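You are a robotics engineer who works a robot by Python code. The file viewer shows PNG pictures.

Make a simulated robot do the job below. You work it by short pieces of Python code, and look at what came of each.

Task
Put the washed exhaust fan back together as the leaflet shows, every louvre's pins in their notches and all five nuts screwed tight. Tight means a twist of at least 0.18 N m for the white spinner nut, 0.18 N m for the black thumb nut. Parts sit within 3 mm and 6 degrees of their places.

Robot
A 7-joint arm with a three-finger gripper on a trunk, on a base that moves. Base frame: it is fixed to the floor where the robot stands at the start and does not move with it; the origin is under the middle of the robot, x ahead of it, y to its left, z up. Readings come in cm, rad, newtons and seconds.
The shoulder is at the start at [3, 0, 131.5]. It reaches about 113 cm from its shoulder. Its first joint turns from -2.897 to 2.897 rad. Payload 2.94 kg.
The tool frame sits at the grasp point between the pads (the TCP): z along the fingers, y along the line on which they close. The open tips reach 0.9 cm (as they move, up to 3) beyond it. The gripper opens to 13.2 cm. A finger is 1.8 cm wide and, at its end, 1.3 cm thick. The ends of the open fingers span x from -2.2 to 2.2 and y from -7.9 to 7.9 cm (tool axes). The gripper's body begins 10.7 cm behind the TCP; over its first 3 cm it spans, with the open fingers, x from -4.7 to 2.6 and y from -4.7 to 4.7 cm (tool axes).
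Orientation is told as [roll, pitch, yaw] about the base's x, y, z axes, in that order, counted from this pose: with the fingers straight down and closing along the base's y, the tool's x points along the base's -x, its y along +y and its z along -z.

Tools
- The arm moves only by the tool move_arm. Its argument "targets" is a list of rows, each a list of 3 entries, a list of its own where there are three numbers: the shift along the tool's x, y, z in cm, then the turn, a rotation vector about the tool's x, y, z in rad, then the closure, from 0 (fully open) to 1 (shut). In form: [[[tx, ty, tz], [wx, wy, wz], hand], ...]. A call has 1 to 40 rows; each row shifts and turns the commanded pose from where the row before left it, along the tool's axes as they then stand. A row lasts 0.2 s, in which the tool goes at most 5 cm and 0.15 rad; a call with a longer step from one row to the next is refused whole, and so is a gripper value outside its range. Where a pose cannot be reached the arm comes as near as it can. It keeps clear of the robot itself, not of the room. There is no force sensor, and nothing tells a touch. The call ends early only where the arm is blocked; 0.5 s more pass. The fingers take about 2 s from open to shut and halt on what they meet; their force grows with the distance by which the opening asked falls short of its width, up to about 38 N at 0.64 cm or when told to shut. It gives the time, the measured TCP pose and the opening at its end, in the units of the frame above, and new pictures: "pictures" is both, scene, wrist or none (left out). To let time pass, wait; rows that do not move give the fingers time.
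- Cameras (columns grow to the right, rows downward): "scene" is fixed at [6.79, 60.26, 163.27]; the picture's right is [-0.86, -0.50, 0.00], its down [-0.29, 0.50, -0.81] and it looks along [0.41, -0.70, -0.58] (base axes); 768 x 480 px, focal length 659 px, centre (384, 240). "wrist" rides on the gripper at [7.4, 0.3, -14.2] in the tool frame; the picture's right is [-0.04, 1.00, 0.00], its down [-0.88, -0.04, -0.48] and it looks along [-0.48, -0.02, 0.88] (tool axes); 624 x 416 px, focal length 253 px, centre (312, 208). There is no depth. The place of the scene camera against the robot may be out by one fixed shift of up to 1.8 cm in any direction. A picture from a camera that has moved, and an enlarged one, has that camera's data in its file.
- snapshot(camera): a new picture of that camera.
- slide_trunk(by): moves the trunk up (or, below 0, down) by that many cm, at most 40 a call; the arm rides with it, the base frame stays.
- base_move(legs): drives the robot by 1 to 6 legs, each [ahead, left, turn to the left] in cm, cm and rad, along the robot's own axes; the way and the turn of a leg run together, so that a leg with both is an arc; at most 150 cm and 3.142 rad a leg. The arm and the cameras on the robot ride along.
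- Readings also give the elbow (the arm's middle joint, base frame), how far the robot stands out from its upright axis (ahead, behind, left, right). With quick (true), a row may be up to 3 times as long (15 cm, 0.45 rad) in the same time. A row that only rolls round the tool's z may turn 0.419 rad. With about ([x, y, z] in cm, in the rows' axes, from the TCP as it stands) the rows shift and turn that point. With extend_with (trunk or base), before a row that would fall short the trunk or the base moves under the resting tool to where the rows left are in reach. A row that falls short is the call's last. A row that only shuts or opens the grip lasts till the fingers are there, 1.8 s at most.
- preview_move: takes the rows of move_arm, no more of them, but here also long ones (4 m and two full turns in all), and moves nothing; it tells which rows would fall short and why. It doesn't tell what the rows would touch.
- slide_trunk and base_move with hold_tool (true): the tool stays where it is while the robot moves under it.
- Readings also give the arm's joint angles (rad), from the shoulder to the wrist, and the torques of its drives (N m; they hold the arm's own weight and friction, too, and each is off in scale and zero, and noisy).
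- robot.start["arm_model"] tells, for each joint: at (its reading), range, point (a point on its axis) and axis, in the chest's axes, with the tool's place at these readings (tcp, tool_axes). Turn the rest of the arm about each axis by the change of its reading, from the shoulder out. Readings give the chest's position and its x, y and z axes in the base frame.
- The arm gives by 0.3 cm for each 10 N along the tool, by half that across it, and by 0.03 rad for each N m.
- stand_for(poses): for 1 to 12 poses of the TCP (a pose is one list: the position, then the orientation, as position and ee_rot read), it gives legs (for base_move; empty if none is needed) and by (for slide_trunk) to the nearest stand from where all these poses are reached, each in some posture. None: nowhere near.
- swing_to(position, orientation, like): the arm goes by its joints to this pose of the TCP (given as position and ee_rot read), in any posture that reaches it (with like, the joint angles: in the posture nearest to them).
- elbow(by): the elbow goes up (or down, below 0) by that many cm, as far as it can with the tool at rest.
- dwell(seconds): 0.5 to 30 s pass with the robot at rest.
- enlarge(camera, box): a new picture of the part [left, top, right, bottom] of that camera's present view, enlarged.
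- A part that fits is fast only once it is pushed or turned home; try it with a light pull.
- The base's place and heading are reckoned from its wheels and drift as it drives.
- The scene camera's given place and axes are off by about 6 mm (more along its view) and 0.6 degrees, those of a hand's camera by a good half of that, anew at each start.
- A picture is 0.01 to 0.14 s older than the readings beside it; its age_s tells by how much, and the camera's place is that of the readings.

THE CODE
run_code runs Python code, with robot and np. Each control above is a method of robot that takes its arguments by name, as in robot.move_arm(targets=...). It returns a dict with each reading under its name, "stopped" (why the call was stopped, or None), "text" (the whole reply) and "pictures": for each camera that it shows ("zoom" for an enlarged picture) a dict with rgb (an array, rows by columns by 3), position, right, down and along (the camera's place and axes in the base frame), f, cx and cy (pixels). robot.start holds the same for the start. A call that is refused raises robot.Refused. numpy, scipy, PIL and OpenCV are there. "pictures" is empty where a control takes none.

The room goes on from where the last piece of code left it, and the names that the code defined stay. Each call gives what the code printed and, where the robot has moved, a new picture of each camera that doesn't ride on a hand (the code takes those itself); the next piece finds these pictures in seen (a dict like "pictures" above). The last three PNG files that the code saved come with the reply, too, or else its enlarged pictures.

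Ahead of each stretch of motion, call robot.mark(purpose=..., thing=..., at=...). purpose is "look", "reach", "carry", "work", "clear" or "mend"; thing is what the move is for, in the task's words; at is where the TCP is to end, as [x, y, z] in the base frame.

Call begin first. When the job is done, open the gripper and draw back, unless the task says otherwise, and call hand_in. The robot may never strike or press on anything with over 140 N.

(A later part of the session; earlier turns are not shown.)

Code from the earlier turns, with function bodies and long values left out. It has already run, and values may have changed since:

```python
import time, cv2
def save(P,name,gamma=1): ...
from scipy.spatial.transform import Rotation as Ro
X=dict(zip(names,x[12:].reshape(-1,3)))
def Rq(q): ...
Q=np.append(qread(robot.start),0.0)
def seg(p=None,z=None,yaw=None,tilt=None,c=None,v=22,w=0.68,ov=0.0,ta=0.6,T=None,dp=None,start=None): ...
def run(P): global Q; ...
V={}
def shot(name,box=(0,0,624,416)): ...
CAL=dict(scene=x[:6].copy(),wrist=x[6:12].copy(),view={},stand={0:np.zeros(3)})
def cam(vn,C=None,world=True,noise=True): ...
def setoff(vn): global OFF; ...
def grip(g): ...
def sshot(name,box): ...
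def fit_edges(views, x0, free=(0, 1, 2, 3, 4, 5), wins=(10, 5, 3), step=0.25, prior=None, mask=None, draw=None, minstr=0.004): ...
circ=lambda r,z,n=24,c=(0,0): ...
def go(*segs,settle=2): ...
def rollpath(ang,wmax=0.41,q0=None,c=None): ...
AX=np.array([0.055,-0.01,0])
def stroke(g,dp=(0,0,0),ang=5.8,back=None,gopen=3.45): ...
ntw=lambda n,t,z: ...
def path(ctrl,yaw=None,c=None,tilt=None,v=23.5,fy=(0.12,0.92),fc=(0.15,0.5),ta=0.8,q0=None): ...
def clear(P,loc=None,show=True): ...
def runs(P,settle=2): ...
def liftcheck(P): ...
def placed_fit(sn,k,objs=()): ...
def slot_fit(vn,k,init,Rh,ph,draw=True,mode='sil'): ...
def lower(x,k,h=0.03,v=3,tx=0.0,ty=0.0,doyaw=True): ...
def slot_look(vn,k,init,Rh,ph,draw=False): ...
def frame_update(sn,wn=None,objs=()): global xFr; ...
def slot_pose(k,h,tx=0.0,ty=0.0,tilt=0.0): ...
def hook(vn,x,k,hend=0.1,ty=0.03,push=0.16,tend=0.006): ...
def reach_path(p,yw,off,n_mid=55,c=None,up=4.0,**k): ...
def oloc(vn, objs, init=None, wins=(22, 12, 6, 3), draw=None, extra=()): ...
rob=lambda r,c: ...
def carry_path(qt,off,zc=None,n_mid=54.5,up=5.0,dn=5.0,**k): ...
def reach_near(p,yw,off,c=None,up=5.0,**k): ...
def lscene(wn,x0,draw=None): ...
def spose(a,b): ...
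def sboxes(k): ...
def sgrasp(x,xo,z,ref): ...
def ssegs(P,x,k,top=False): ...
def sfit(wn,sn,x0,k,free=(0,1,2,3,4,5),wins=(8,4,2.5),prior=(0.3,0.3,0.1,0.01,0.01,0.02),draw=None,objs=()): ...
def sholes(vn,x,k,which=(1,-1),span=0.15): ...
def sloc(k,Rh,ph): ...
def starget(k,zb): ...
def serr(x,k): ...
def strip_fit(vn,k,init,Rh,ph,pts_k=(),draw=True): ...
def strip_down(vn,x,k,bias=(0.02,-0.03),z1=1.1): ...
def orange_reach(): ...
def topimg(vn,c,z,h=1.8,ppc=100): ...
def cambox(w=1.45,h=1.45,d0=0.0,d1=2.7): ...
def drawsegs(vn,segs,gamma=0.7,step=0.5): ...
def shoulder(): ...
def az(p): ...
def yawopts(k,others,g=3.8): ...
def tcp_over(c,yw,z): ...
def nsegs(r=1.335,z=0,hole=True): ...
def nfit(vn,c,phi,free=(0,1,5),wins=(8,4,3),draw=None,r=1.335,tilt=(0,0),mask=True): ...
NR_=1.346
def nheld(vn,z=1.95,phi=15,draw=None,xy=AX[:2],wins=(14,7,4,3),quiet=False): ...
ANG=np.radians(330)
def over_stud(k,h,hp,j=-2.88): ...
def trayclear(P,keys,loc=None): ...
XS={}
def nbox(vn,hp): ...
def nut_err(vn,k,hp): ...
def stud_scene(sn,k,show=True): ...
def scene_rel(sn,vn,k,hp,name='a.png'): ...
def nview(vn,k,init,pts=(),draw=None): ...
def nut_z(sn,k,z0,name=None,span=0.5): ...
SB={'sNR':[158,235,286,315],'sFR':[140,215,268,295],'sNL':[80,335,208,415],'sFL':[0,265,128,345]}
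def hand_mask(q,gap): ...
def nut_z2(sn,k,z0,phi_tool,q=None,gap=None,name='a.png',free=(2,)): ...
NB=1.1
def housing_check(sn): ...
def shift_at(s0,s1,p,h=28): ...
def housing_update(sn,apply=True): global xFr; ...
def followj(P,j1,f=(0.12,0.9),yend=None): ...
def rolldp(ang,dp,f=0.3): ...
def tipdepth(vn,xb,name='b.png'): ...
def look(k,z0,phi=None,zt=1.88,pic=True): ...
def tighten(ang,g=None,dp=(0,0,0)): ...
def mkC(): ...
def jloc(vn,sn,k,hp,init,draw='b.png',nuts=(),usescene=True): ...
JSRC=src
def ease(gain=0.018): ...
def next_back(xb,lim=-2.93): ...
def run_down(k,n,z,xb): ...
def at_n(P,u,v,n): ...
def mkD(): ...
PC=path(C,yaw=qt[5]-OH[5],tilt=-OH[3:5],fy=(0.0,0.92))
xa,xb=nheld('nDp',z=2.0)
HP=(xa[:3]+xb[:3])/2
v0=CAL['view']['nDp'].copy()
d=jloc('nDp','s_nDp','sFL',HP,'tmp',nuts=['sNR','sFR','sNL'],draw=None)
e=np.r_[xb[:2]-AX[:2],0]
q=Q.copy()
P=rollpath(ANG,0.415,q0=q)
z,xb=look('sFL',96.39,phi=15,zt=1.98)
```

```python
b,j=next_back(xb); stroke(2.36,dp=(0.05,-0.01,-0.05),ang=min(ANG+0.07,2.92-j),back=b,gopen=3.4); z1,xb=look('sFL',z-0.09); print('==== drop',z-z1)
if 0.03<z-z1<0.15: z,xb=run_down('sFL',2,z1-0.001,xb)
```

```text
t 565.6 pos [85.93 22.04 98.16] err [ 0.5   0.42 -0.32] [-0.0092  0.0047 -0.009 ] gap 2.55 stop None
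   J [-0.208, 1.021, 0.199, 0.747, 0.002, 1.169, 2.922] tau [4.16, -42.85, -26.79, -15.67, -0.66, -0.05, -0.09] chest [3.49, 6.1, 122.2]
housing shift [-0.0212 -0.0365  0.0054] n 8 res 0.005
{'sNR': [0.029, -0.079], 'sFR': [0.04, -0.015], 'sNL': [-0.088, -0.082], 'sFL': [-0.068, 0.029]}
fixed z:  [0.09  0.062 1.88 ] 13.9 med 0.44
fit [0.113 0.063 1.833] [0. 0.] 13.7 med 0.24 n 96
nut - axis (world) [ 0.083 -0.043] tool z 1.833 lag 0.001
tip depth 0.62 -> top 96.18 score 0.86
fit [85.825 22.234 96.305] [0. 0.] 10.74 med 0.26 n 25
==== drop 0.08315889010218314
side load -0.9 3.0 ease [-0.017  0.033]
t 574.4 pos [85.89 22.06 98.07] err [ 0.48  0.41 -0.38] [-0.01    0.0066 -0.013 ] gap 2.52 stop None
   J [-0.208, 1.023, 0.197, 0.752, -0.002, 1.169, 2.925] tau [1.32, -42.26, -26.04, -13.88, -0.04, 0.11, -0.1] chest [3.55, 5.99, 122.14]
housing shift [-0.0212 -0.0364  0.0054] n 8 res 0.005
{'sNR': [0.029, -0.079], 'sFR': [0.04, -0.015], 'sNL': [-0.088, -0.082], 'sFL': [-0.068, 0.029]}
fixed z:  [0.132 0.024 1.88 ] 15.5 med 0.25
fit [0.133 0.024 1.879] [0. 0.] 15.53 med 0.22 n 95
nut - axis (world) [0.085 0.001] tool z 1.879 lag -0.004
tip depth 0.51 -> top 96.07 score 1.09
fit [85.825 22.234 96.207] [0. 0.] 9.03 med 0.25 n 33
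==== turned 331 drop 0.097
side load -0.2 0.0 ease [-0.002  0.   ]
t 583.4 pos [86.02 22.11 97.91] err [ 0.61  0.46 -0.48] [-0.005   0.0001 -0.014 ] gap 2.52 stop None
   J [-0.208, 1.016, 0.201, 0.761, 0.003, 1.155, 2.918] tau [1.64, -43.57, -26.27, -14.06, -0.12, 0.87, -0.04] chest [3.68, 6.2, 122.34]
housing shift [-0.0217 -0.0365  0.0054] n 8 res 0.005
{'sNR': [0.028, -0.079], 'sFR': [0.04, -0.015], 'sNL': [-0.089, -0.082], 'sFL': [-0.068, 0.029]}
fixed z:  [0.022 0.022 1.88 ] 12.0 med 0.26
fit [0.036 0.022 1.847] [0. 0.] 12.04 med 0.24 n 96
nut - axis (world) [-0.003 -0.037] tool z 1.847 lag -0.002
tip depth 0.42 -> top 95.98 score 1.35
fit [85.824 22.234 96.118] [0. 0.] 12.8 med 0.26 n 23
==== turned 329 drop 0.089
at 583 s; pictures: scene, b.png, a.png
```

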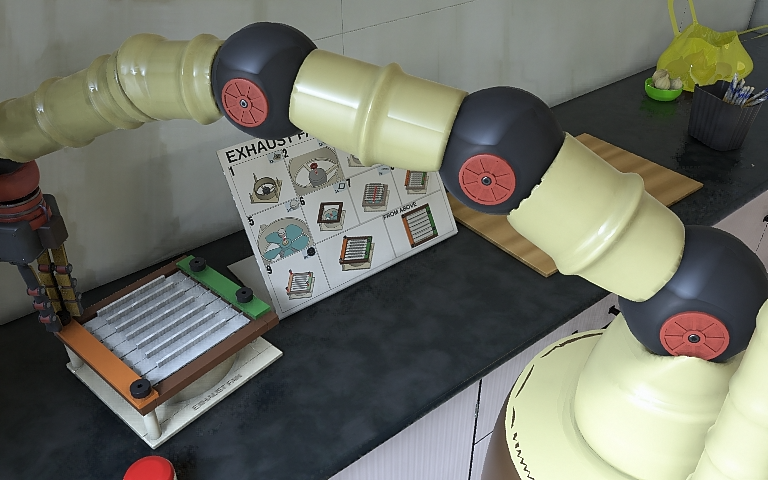

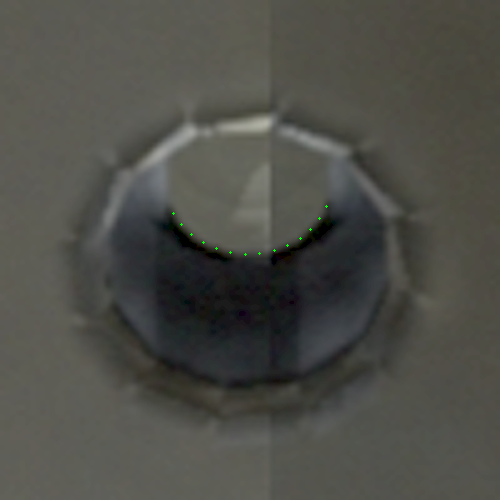

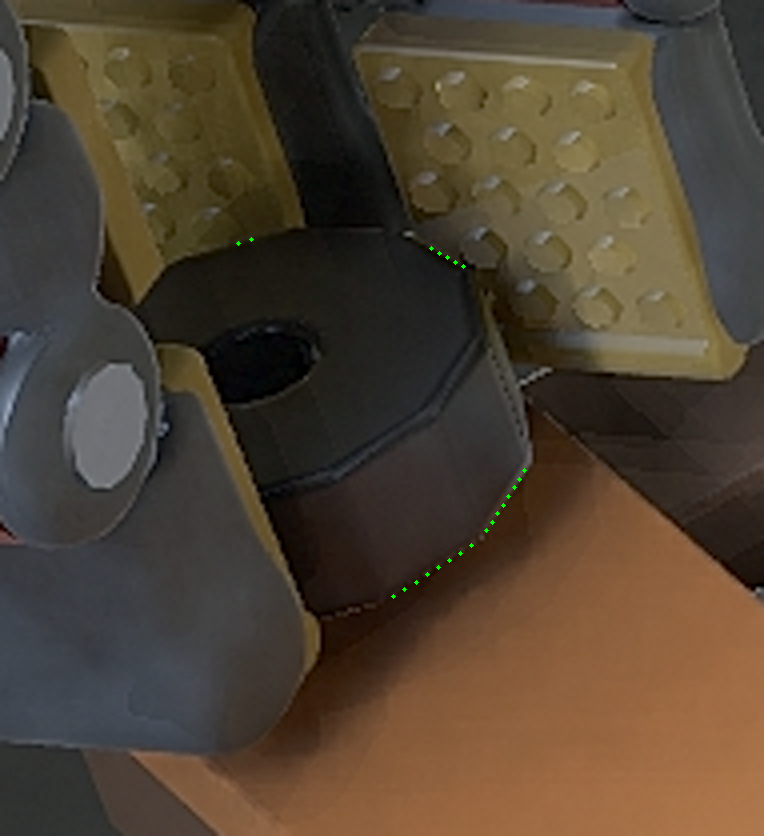

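```python
d=ease(0.008); d[2]=-0.02
stroke(2.36,dp=d,ang=np.radians(205),back=np.radians(273),gopen=3.4); z,xb=look('sFL',96.07); ease()
```

```text
side load 3.1 0.4 ease [0.024 0.008]
t 591.0 pos [85.96 22.17 98.03] err [ 0.53  0.51 -0.34] [-0.0083  0.009  -0.0069] gap 2.57 stop None
   J [-0.208, 1.031, 0.188, 0.747, 0.002, 1.173, 1.726] tau [1.52, -41.44, -26.87, -14.5, -0.05, -0.42, 0.04] chest [3.54, 6.09, 122.29]
housing shift [-0.0097 -0.0293  0.0054] n 8 res 0.007
{'sNR': [0.04, -0.072], 'sFR': [0.052, -0.008], 'sNL': [-0.076, -0.075], 'sFL': [-0.056, 0.036]}
fixed z:  [ 0.103 -0.024  1.88 ] 15.7 med 0.51
fit [ 0.061 -0.024  1.975] [0. 0.] 16.21 med 0.25 n 96
nut - axis (world) [-0.014  0.005] tool z 1.975 lag 0.0031
tip depth 0.38 -> top 95.94 score 1.4
fit [85.836 22.242 96.122] [0. 0.] 76.64 med 0.72 n 22
side load -2.5 0.1 ease [-0.044 -0.007]
at 591 s; pictures: scene, b.png, a.png
```

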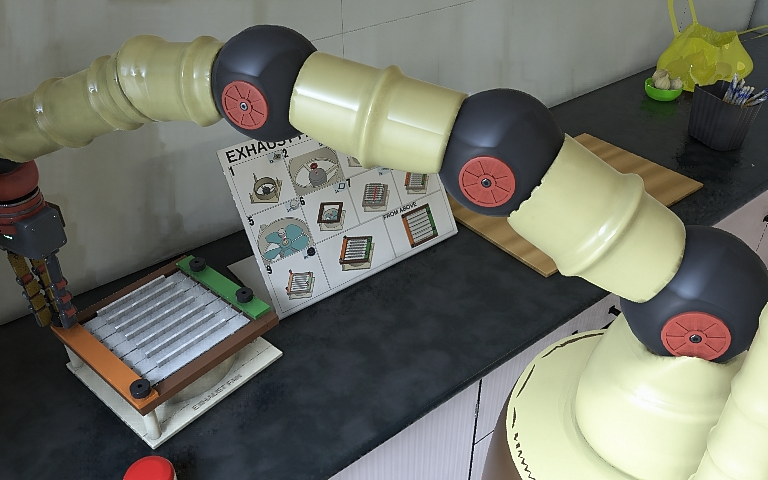

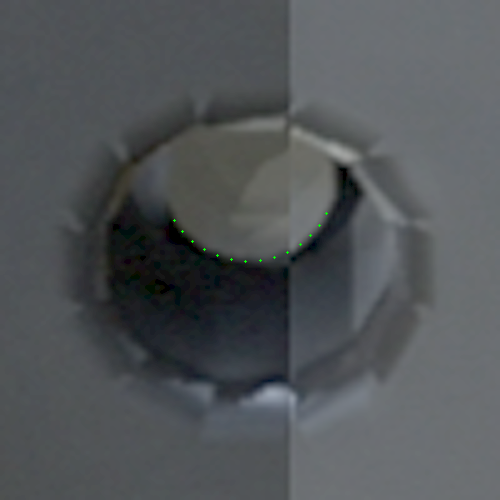

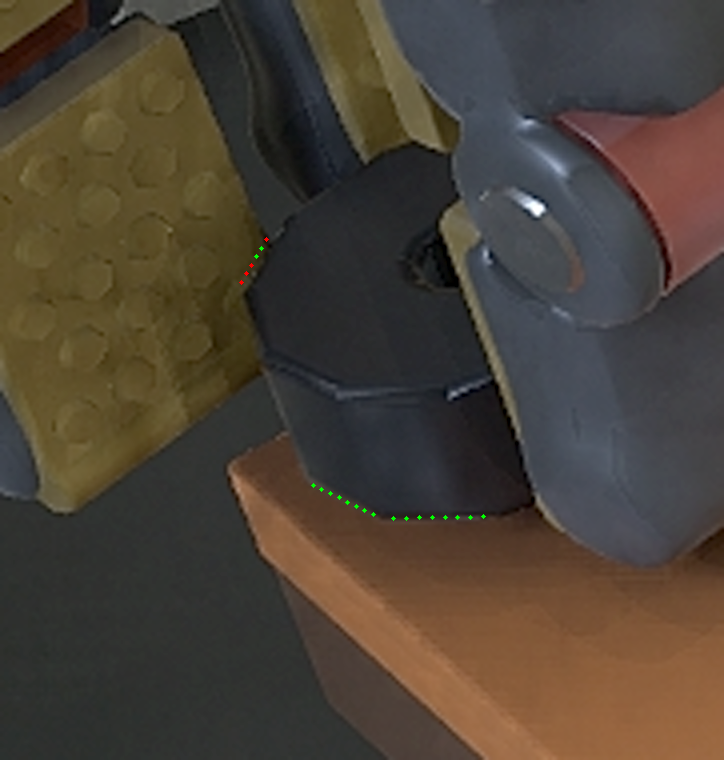

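```python
tighten(0.14,1.85,dp=(-0.04,-0.01,0)); z,xb=look('sFL',96.07)
```

```text
t 592.5 pos [85.95 21.95 97.94] err [ 0.56  0.3  -0.43] [-0.0067  0.0049 -0.0009] gap 2.51 stop None
   J [-0.208, 1.021, 0.195, 0.756, 0.002, 1.164, 1.861] tau [0.44, -42.39, -25.89, -14.04, 0.27, -0.09, 0.27] chest [3.59, 6.08, 122.29]
housing shift [-0.0098 -0.0292  0.0054] n 8 res 0.008
{'sNR': [0.04, -0.071], 'sFR': [0.051, -0.008], 'sNL': [-0.076, -0.075], 'sFL': [-0.056, 0.036]}
fixed z:  [0.2   0.046 1.88 ] 10.9 med 0.54
fit [0.16  0.043 1.969] [0. 0.] 11.76 med 0.22 n 96
nut - axis (world) [0.062 0.099] tool z 1.969 lag 0.0081
tip depth 0.39 -> top 95.95 score 1.47
fit [85.836 22.242 96.13 ] [0. 0.] 73.06 med 0.49 n 20
at 592 s; pictures: scene, b.png, a.png
```

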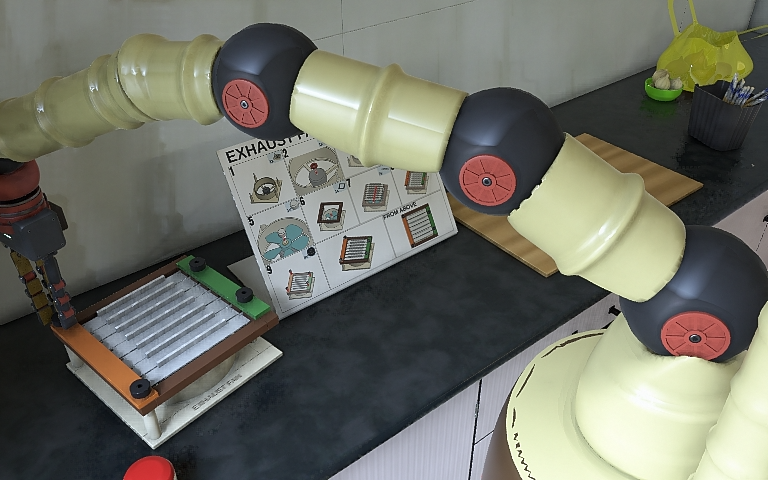

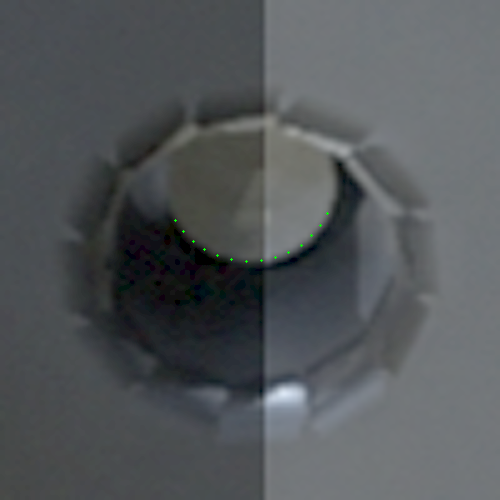

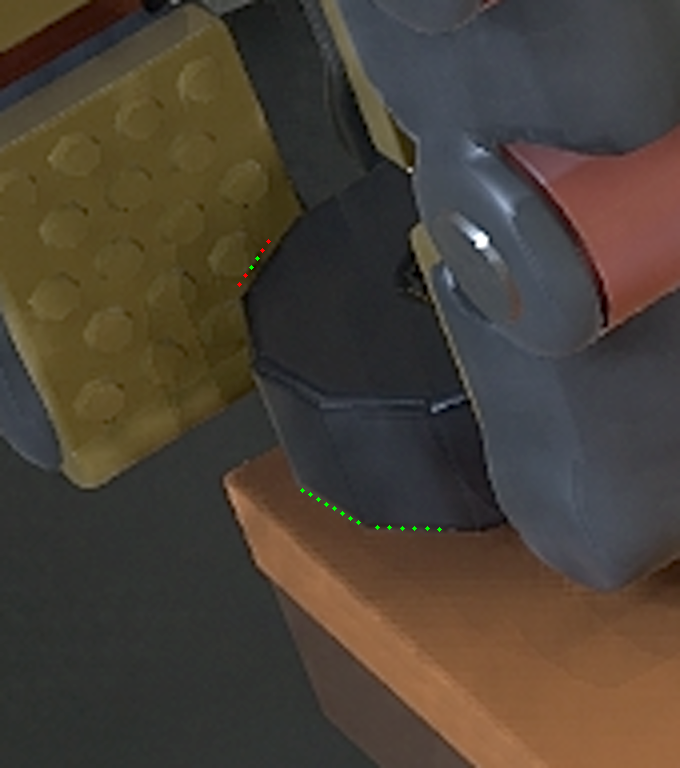

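```python
pe=ntw(52,27,113); robot.mark(purpose='clear',thing='black thumb nut',at=[float(v) for v in pe])
run(grip(4.0)); q=Q[:3].copy()
P=path([q+[0,0,3],q+[0,0,7],ntw(63,42,110),pe],c=0.0,fc=(0.25,1.0),v=20); liftcheck(P); clear(P,show=False); runs(P,settle=3)
sshot('sF',[30,235,286,420]); save(V['sF'],'a.png',0.85); housing_update('sF')
shot('wF'); save(cv2.resize(V['wF']['rgb'],None,fx=0.4,fy=0.4,interpolation=cv2.INTER_AREA),'b.png',0.8)
```

```text
t 593.2 pos [85.95 21.98 97.92] err [ 0.56  0.33 -0.45] [-0.0076  0.006  -0.0109] gap 4.02 stop None
   J [-0.208, 1.025, 0.194, 0.754, 0.0, 1.168, 1.869] tau [1.45, -41.62, -26.57, -14.58, -0.01, 0.14, -0.02] chest [3.59, 6.1, 122.29]
at + 1.5 lateral 0.04 yaw 0.0
at + 3 lateral 0.27 yaw 0.0
14 rows; leaflet 16.74 studs {'sFL': 0.0, 'sNL': 14.18, 'sFR': 15.72, 'sNR': 13.51}
t 597.4 pos [ 58.63   7.24 112.64] err [ 0.41  0.67 -0.36] [-0.009   0.0021 -0.0089] gap 13.23 stop None
   J [-0.035, 0.084, 0.466, 1.67, 0.0, 0.918, 1.7] tau [1.21, -22.34, -21.29, -13.29, -0.02, 0.04, -0.12] chest [3.18, 5.93, 122.22]
housing shift [-0.0104 -0.0283  0.0053] n 8 res 0.008
{'sNR': [0.038, -0.07], 'sFR': [0.05, -0.008], 'sNL': [-0.076, -0.073], 'sFL': [-0.056, 0.036]}
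at 597 s; pictures: scene, a.png, b.png
```

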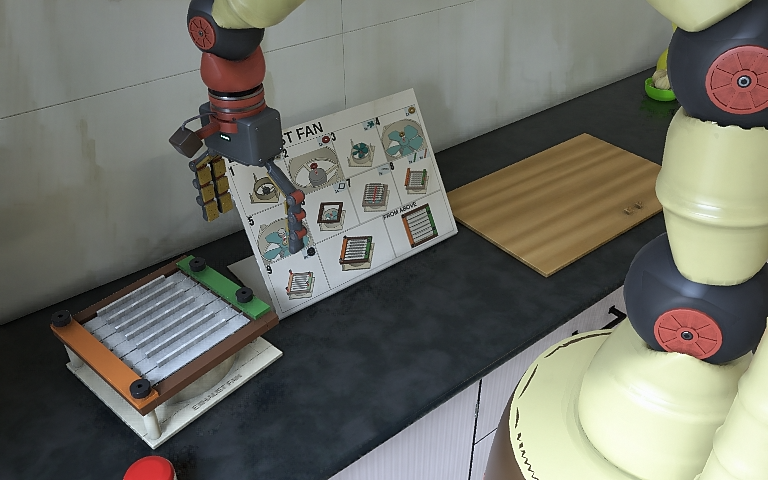

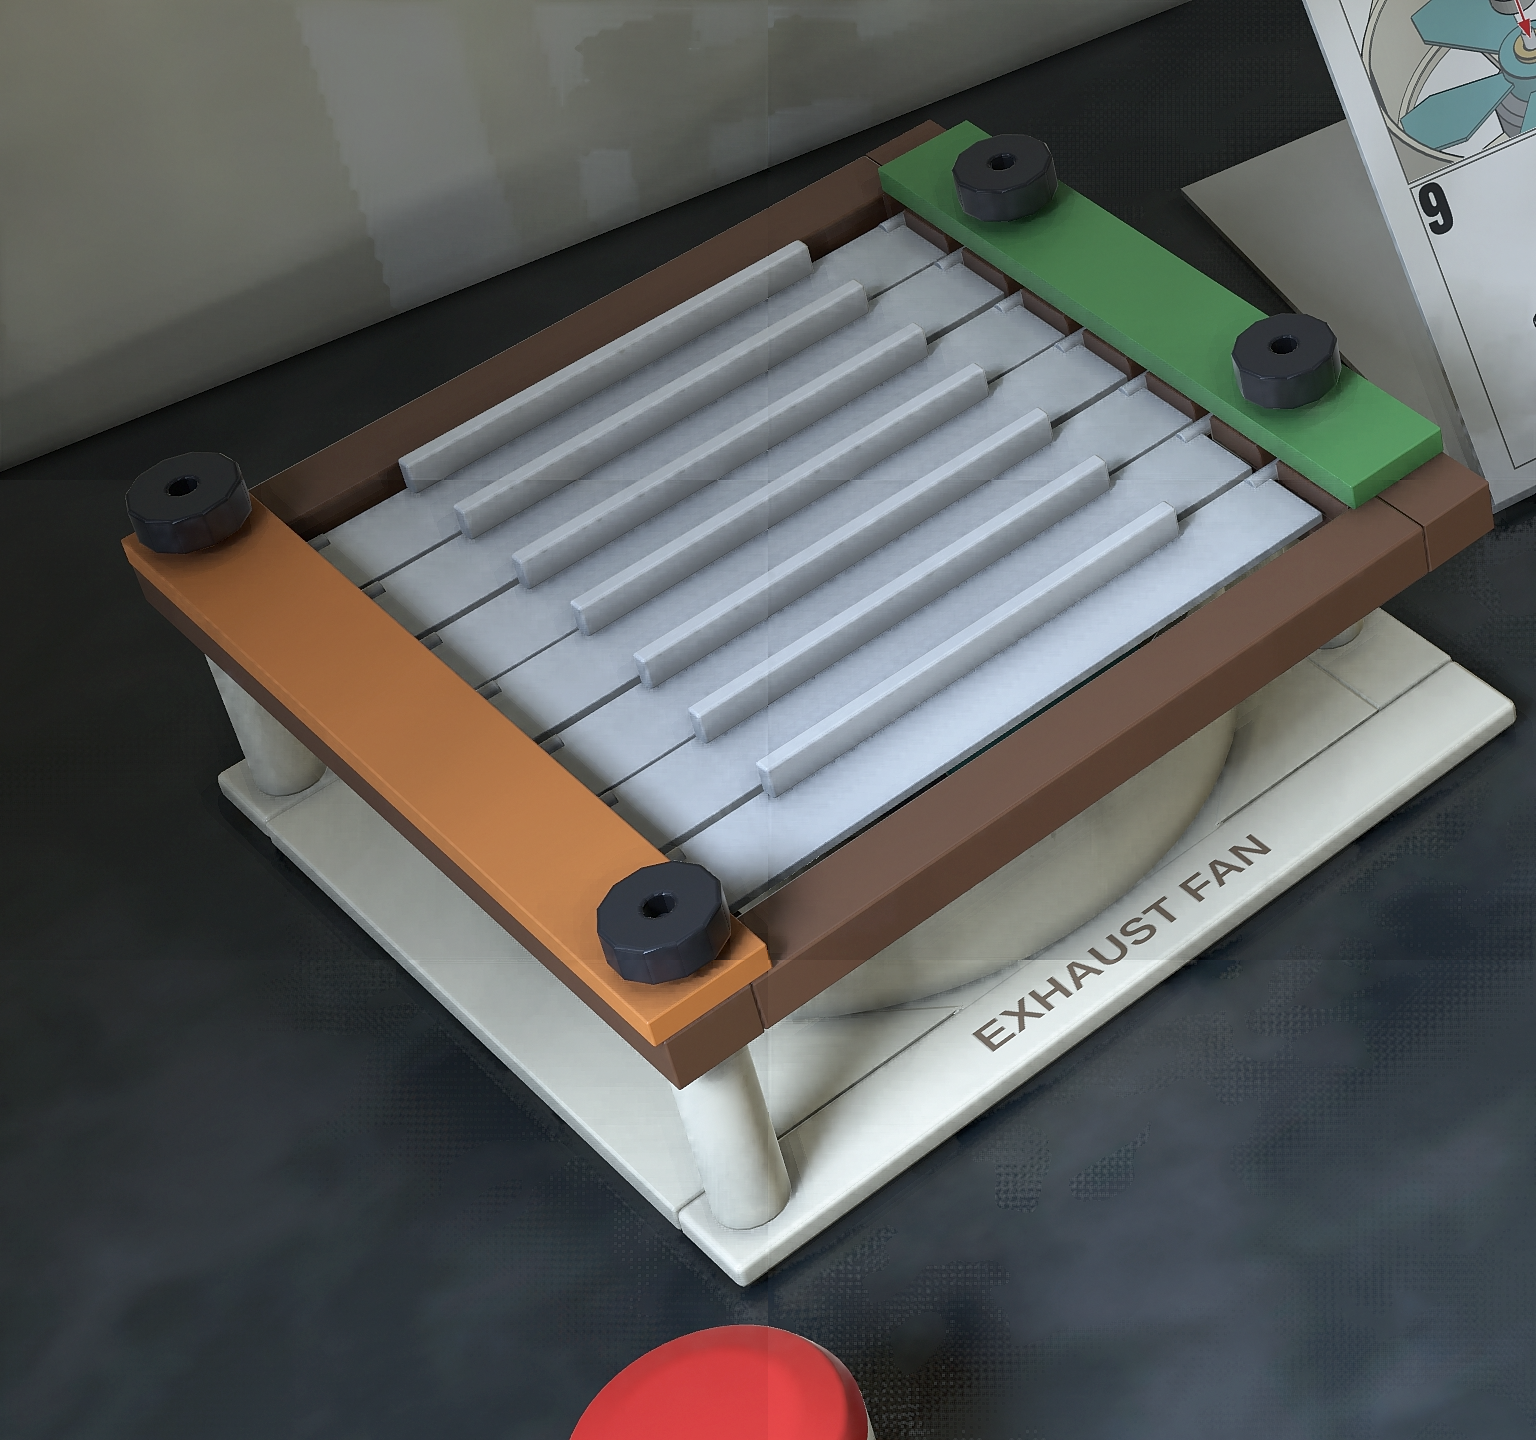

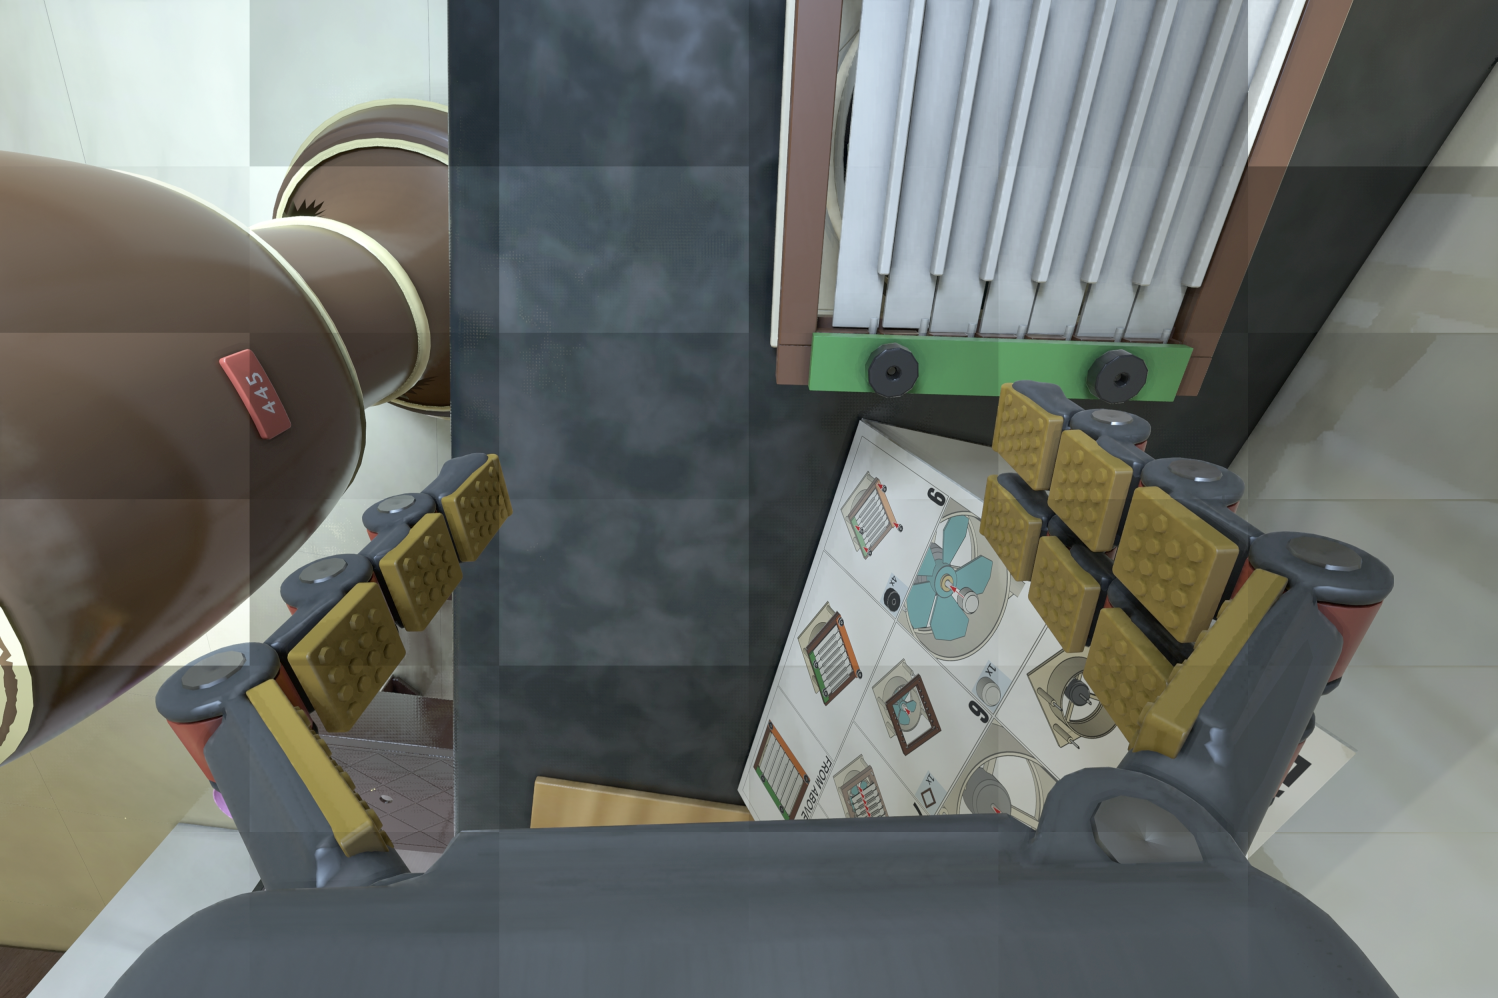

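```python
P=cam('sF')
for k,a0 in[('sNR',13.8),('sFR',13.6),('sNL',3.7),('sFL',13.1)]:
    phi=np.radians(a0); d=(X[k]-P['position'])[:2]; d/=np.linalg.norm(d); R=Ro.from_rotvec([0,0,phi]).as_matrix(); S=[]
    for a,b in circ(NR_,-0.03,12):
        m_=(R@(a+b)/2)[:2]; cs=m_@d/np.linalg.norm(m_)
        if cs>0.15: S.append((a,b))
        elif cs<-0.15: S.append((a-[0,0,NB-0.06],b-[0,0,NB-0.06]))
    print(k,'at tightening',a0,end=' | '); fit_edges([(P,S)],np.r_[X[k][:2],96.05,0,0,phi],free=(0,1,5),wins=(4,3,2),step=0.06)
ob=[(XS[k],sboxes(k)) for k in 'GO']
for k in range(1,8):
    try: placed_fit('sF',k,ob)
    except Exception as e: print(k,e)
r=robot.snapshot(camera='scene'); save(np.hstack([robot.start['pictures']['scene']['rgb'],r['pictures']['scene']['rgb']]),'a.png')
```

```text
sNR at tightening 13.8 | fit [65.857  4.25  96.05 ] [0. 0.] 14.88 med 0.43 n 132
sFR at tightening 13.6 | fit [77.711  2.115 96.05 ] [0. 0.] 16.09 med 0.59 n 110
sNL at tightening 3.7 | fit [65.16  25.922 96.05 ] [0. 0.] 3.73 med 0.3 n 132
sFL at tightening 13.1 | fit [85.885 22.191 96.05 ] [0. 0.] 12.07 med 0.02 n 110
fit [69.694 14.412 92.924] [0. 0.] -100.23 med 0.35 n 124
   left pin [-0.15   0.027  0.012]
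   right pin [-0.15   0.01  -0.011]
   plate edge [-0.152  0.018  0.002]
fit [72.25  13.765 92.927] [0. 0.] -100.09 med 0.3 n 118
   left pin [ 0.035 -0.066  0.011]
   right pin [ 0.035 -0.038 -0.011]
   plate edge [ 0.038 -0.052  0.002]
fit [74.99  13.274 92.929] [0. 0.] -100.18 med 0.25 n 125
   left pin [0.034 0.032 0.011]
   right pin [ 0.034  0.032 -0.012]
   plate edge [0.034 0.032 0.002]
fit [77.57  12.854 92.931] [0. 0.] -100.21 med 0.16 n 114
   left pin [-0.009 -0.049  0.012]
   right pin [-0.009 -0.059 -0.011]
   plate edge [-0.01  -0.054  0.002]
fit [80.296 12.325 92.933] [0. 0.] -100.09 med 0.24 n 125
   left pin [0.031 0.008 0.011]
   right pin [ 0.031  0.038 -0.012]
   plate edge [0.034 0.023 0.002]
fit [82.906 11.838 92.936] [0. 0.] -100.3 med 0.17 n 122
   left pin [ 0.049 -0.003  0.011]
   right pin [ 0.049 -0.043 -0.011]
   plate edge [ 0.044 -0.023  0.002]
7 list index out of range
at 597 s; pictures: a.png
```

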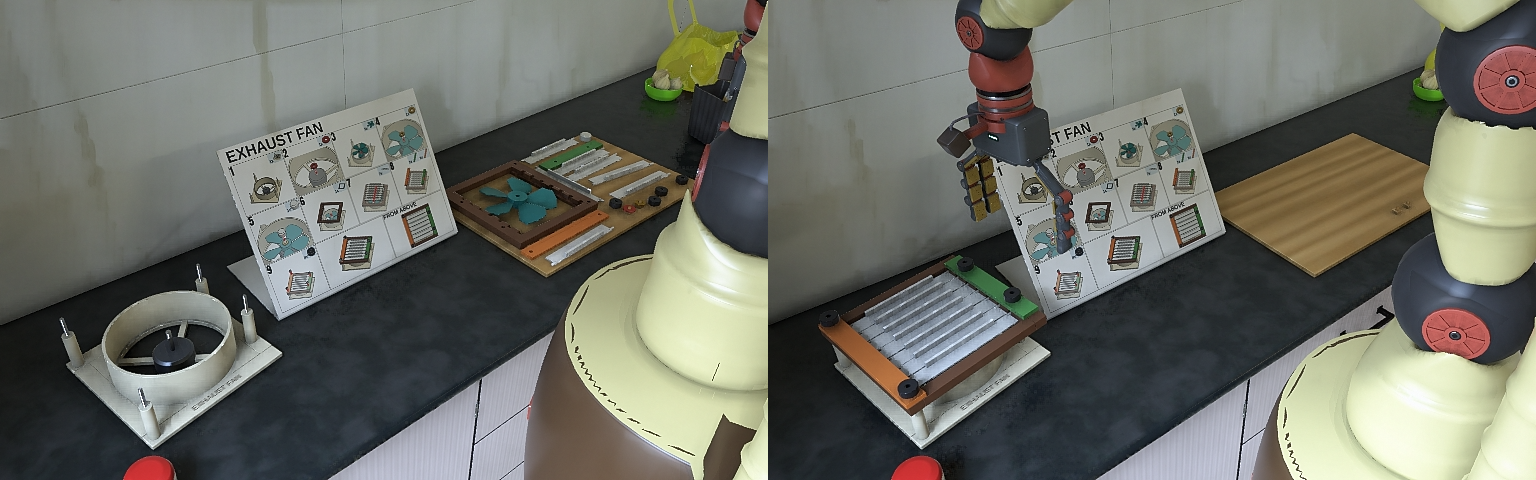

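```python
placed_fit('sF',0,ob)
CAL['view']['wF']=CAL['view']['nDp'].copy(); WINS=(30,15,8,4,3); CAL['view']['tmp']=CAL['view']['nDp'].copy()
try: jloc('wF','sF','sFL',np.array([0,0,-30.]),'tmp',nuts=['sNR','sFR','sNL','sFL'],usescene=False,draw=None)
except Exception as e: print(e)
ims=[]
for vn in('wF','nDp'):
  for k,a0 in[('sNR',14.5),('sFR',14.5)]:
    if vn=='nDp' and k=='sNR': continue
    print(vn,k,end=' '); x=fit_edges([(cam(vn),nsegs(NR_))],np.r_[X[k][:2],95.98,0,0,np.radians(a0)],free=(0,1,5),wins=(8,4,2.5),step=0.06)
    ims.append(topimg(vn,x[:3],95.98))
save(np.hstack(ims),'a.png',0.5)
```

```text
fit [66.974 14.853 92.922] [0. 0.] -100.15 med 0.28 n 123
   left pin [-0.104 -0.041  0.012]
   right pin [-0.104 -0.033 -0.011]
   plate edge [-0.103 -0.037  0.002]
wF view [ 0.1023  0.0842  0.0289 -0.0006  0.0038  0.0003] med px 0.27 n 235 scene px [4.5 0.4]
wF boss-stud [-27.242 -14.859  45.802] axis-stud [-27.246 -14.803] tilt [-0.0024  0.0001]
wF sNR fit [65.845  4.27  95.98 ] [0. 0.] 13.88 med 0.3 n 156
wF sFR fit [77.678  2.116 95.98 ] [0. 0.] 14.1 med 0.56 n 156
nDp sFR fit [77.591  2.071 95.98 ] [0. 0.] 14.38 med 0.53 n 156
at 597 s; pictures: a.png
```

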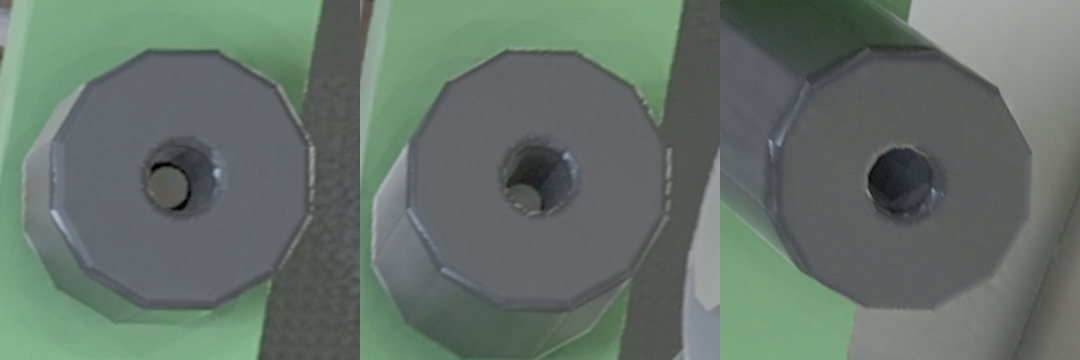

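Request:
hand_in()

```text
Handed in.
```

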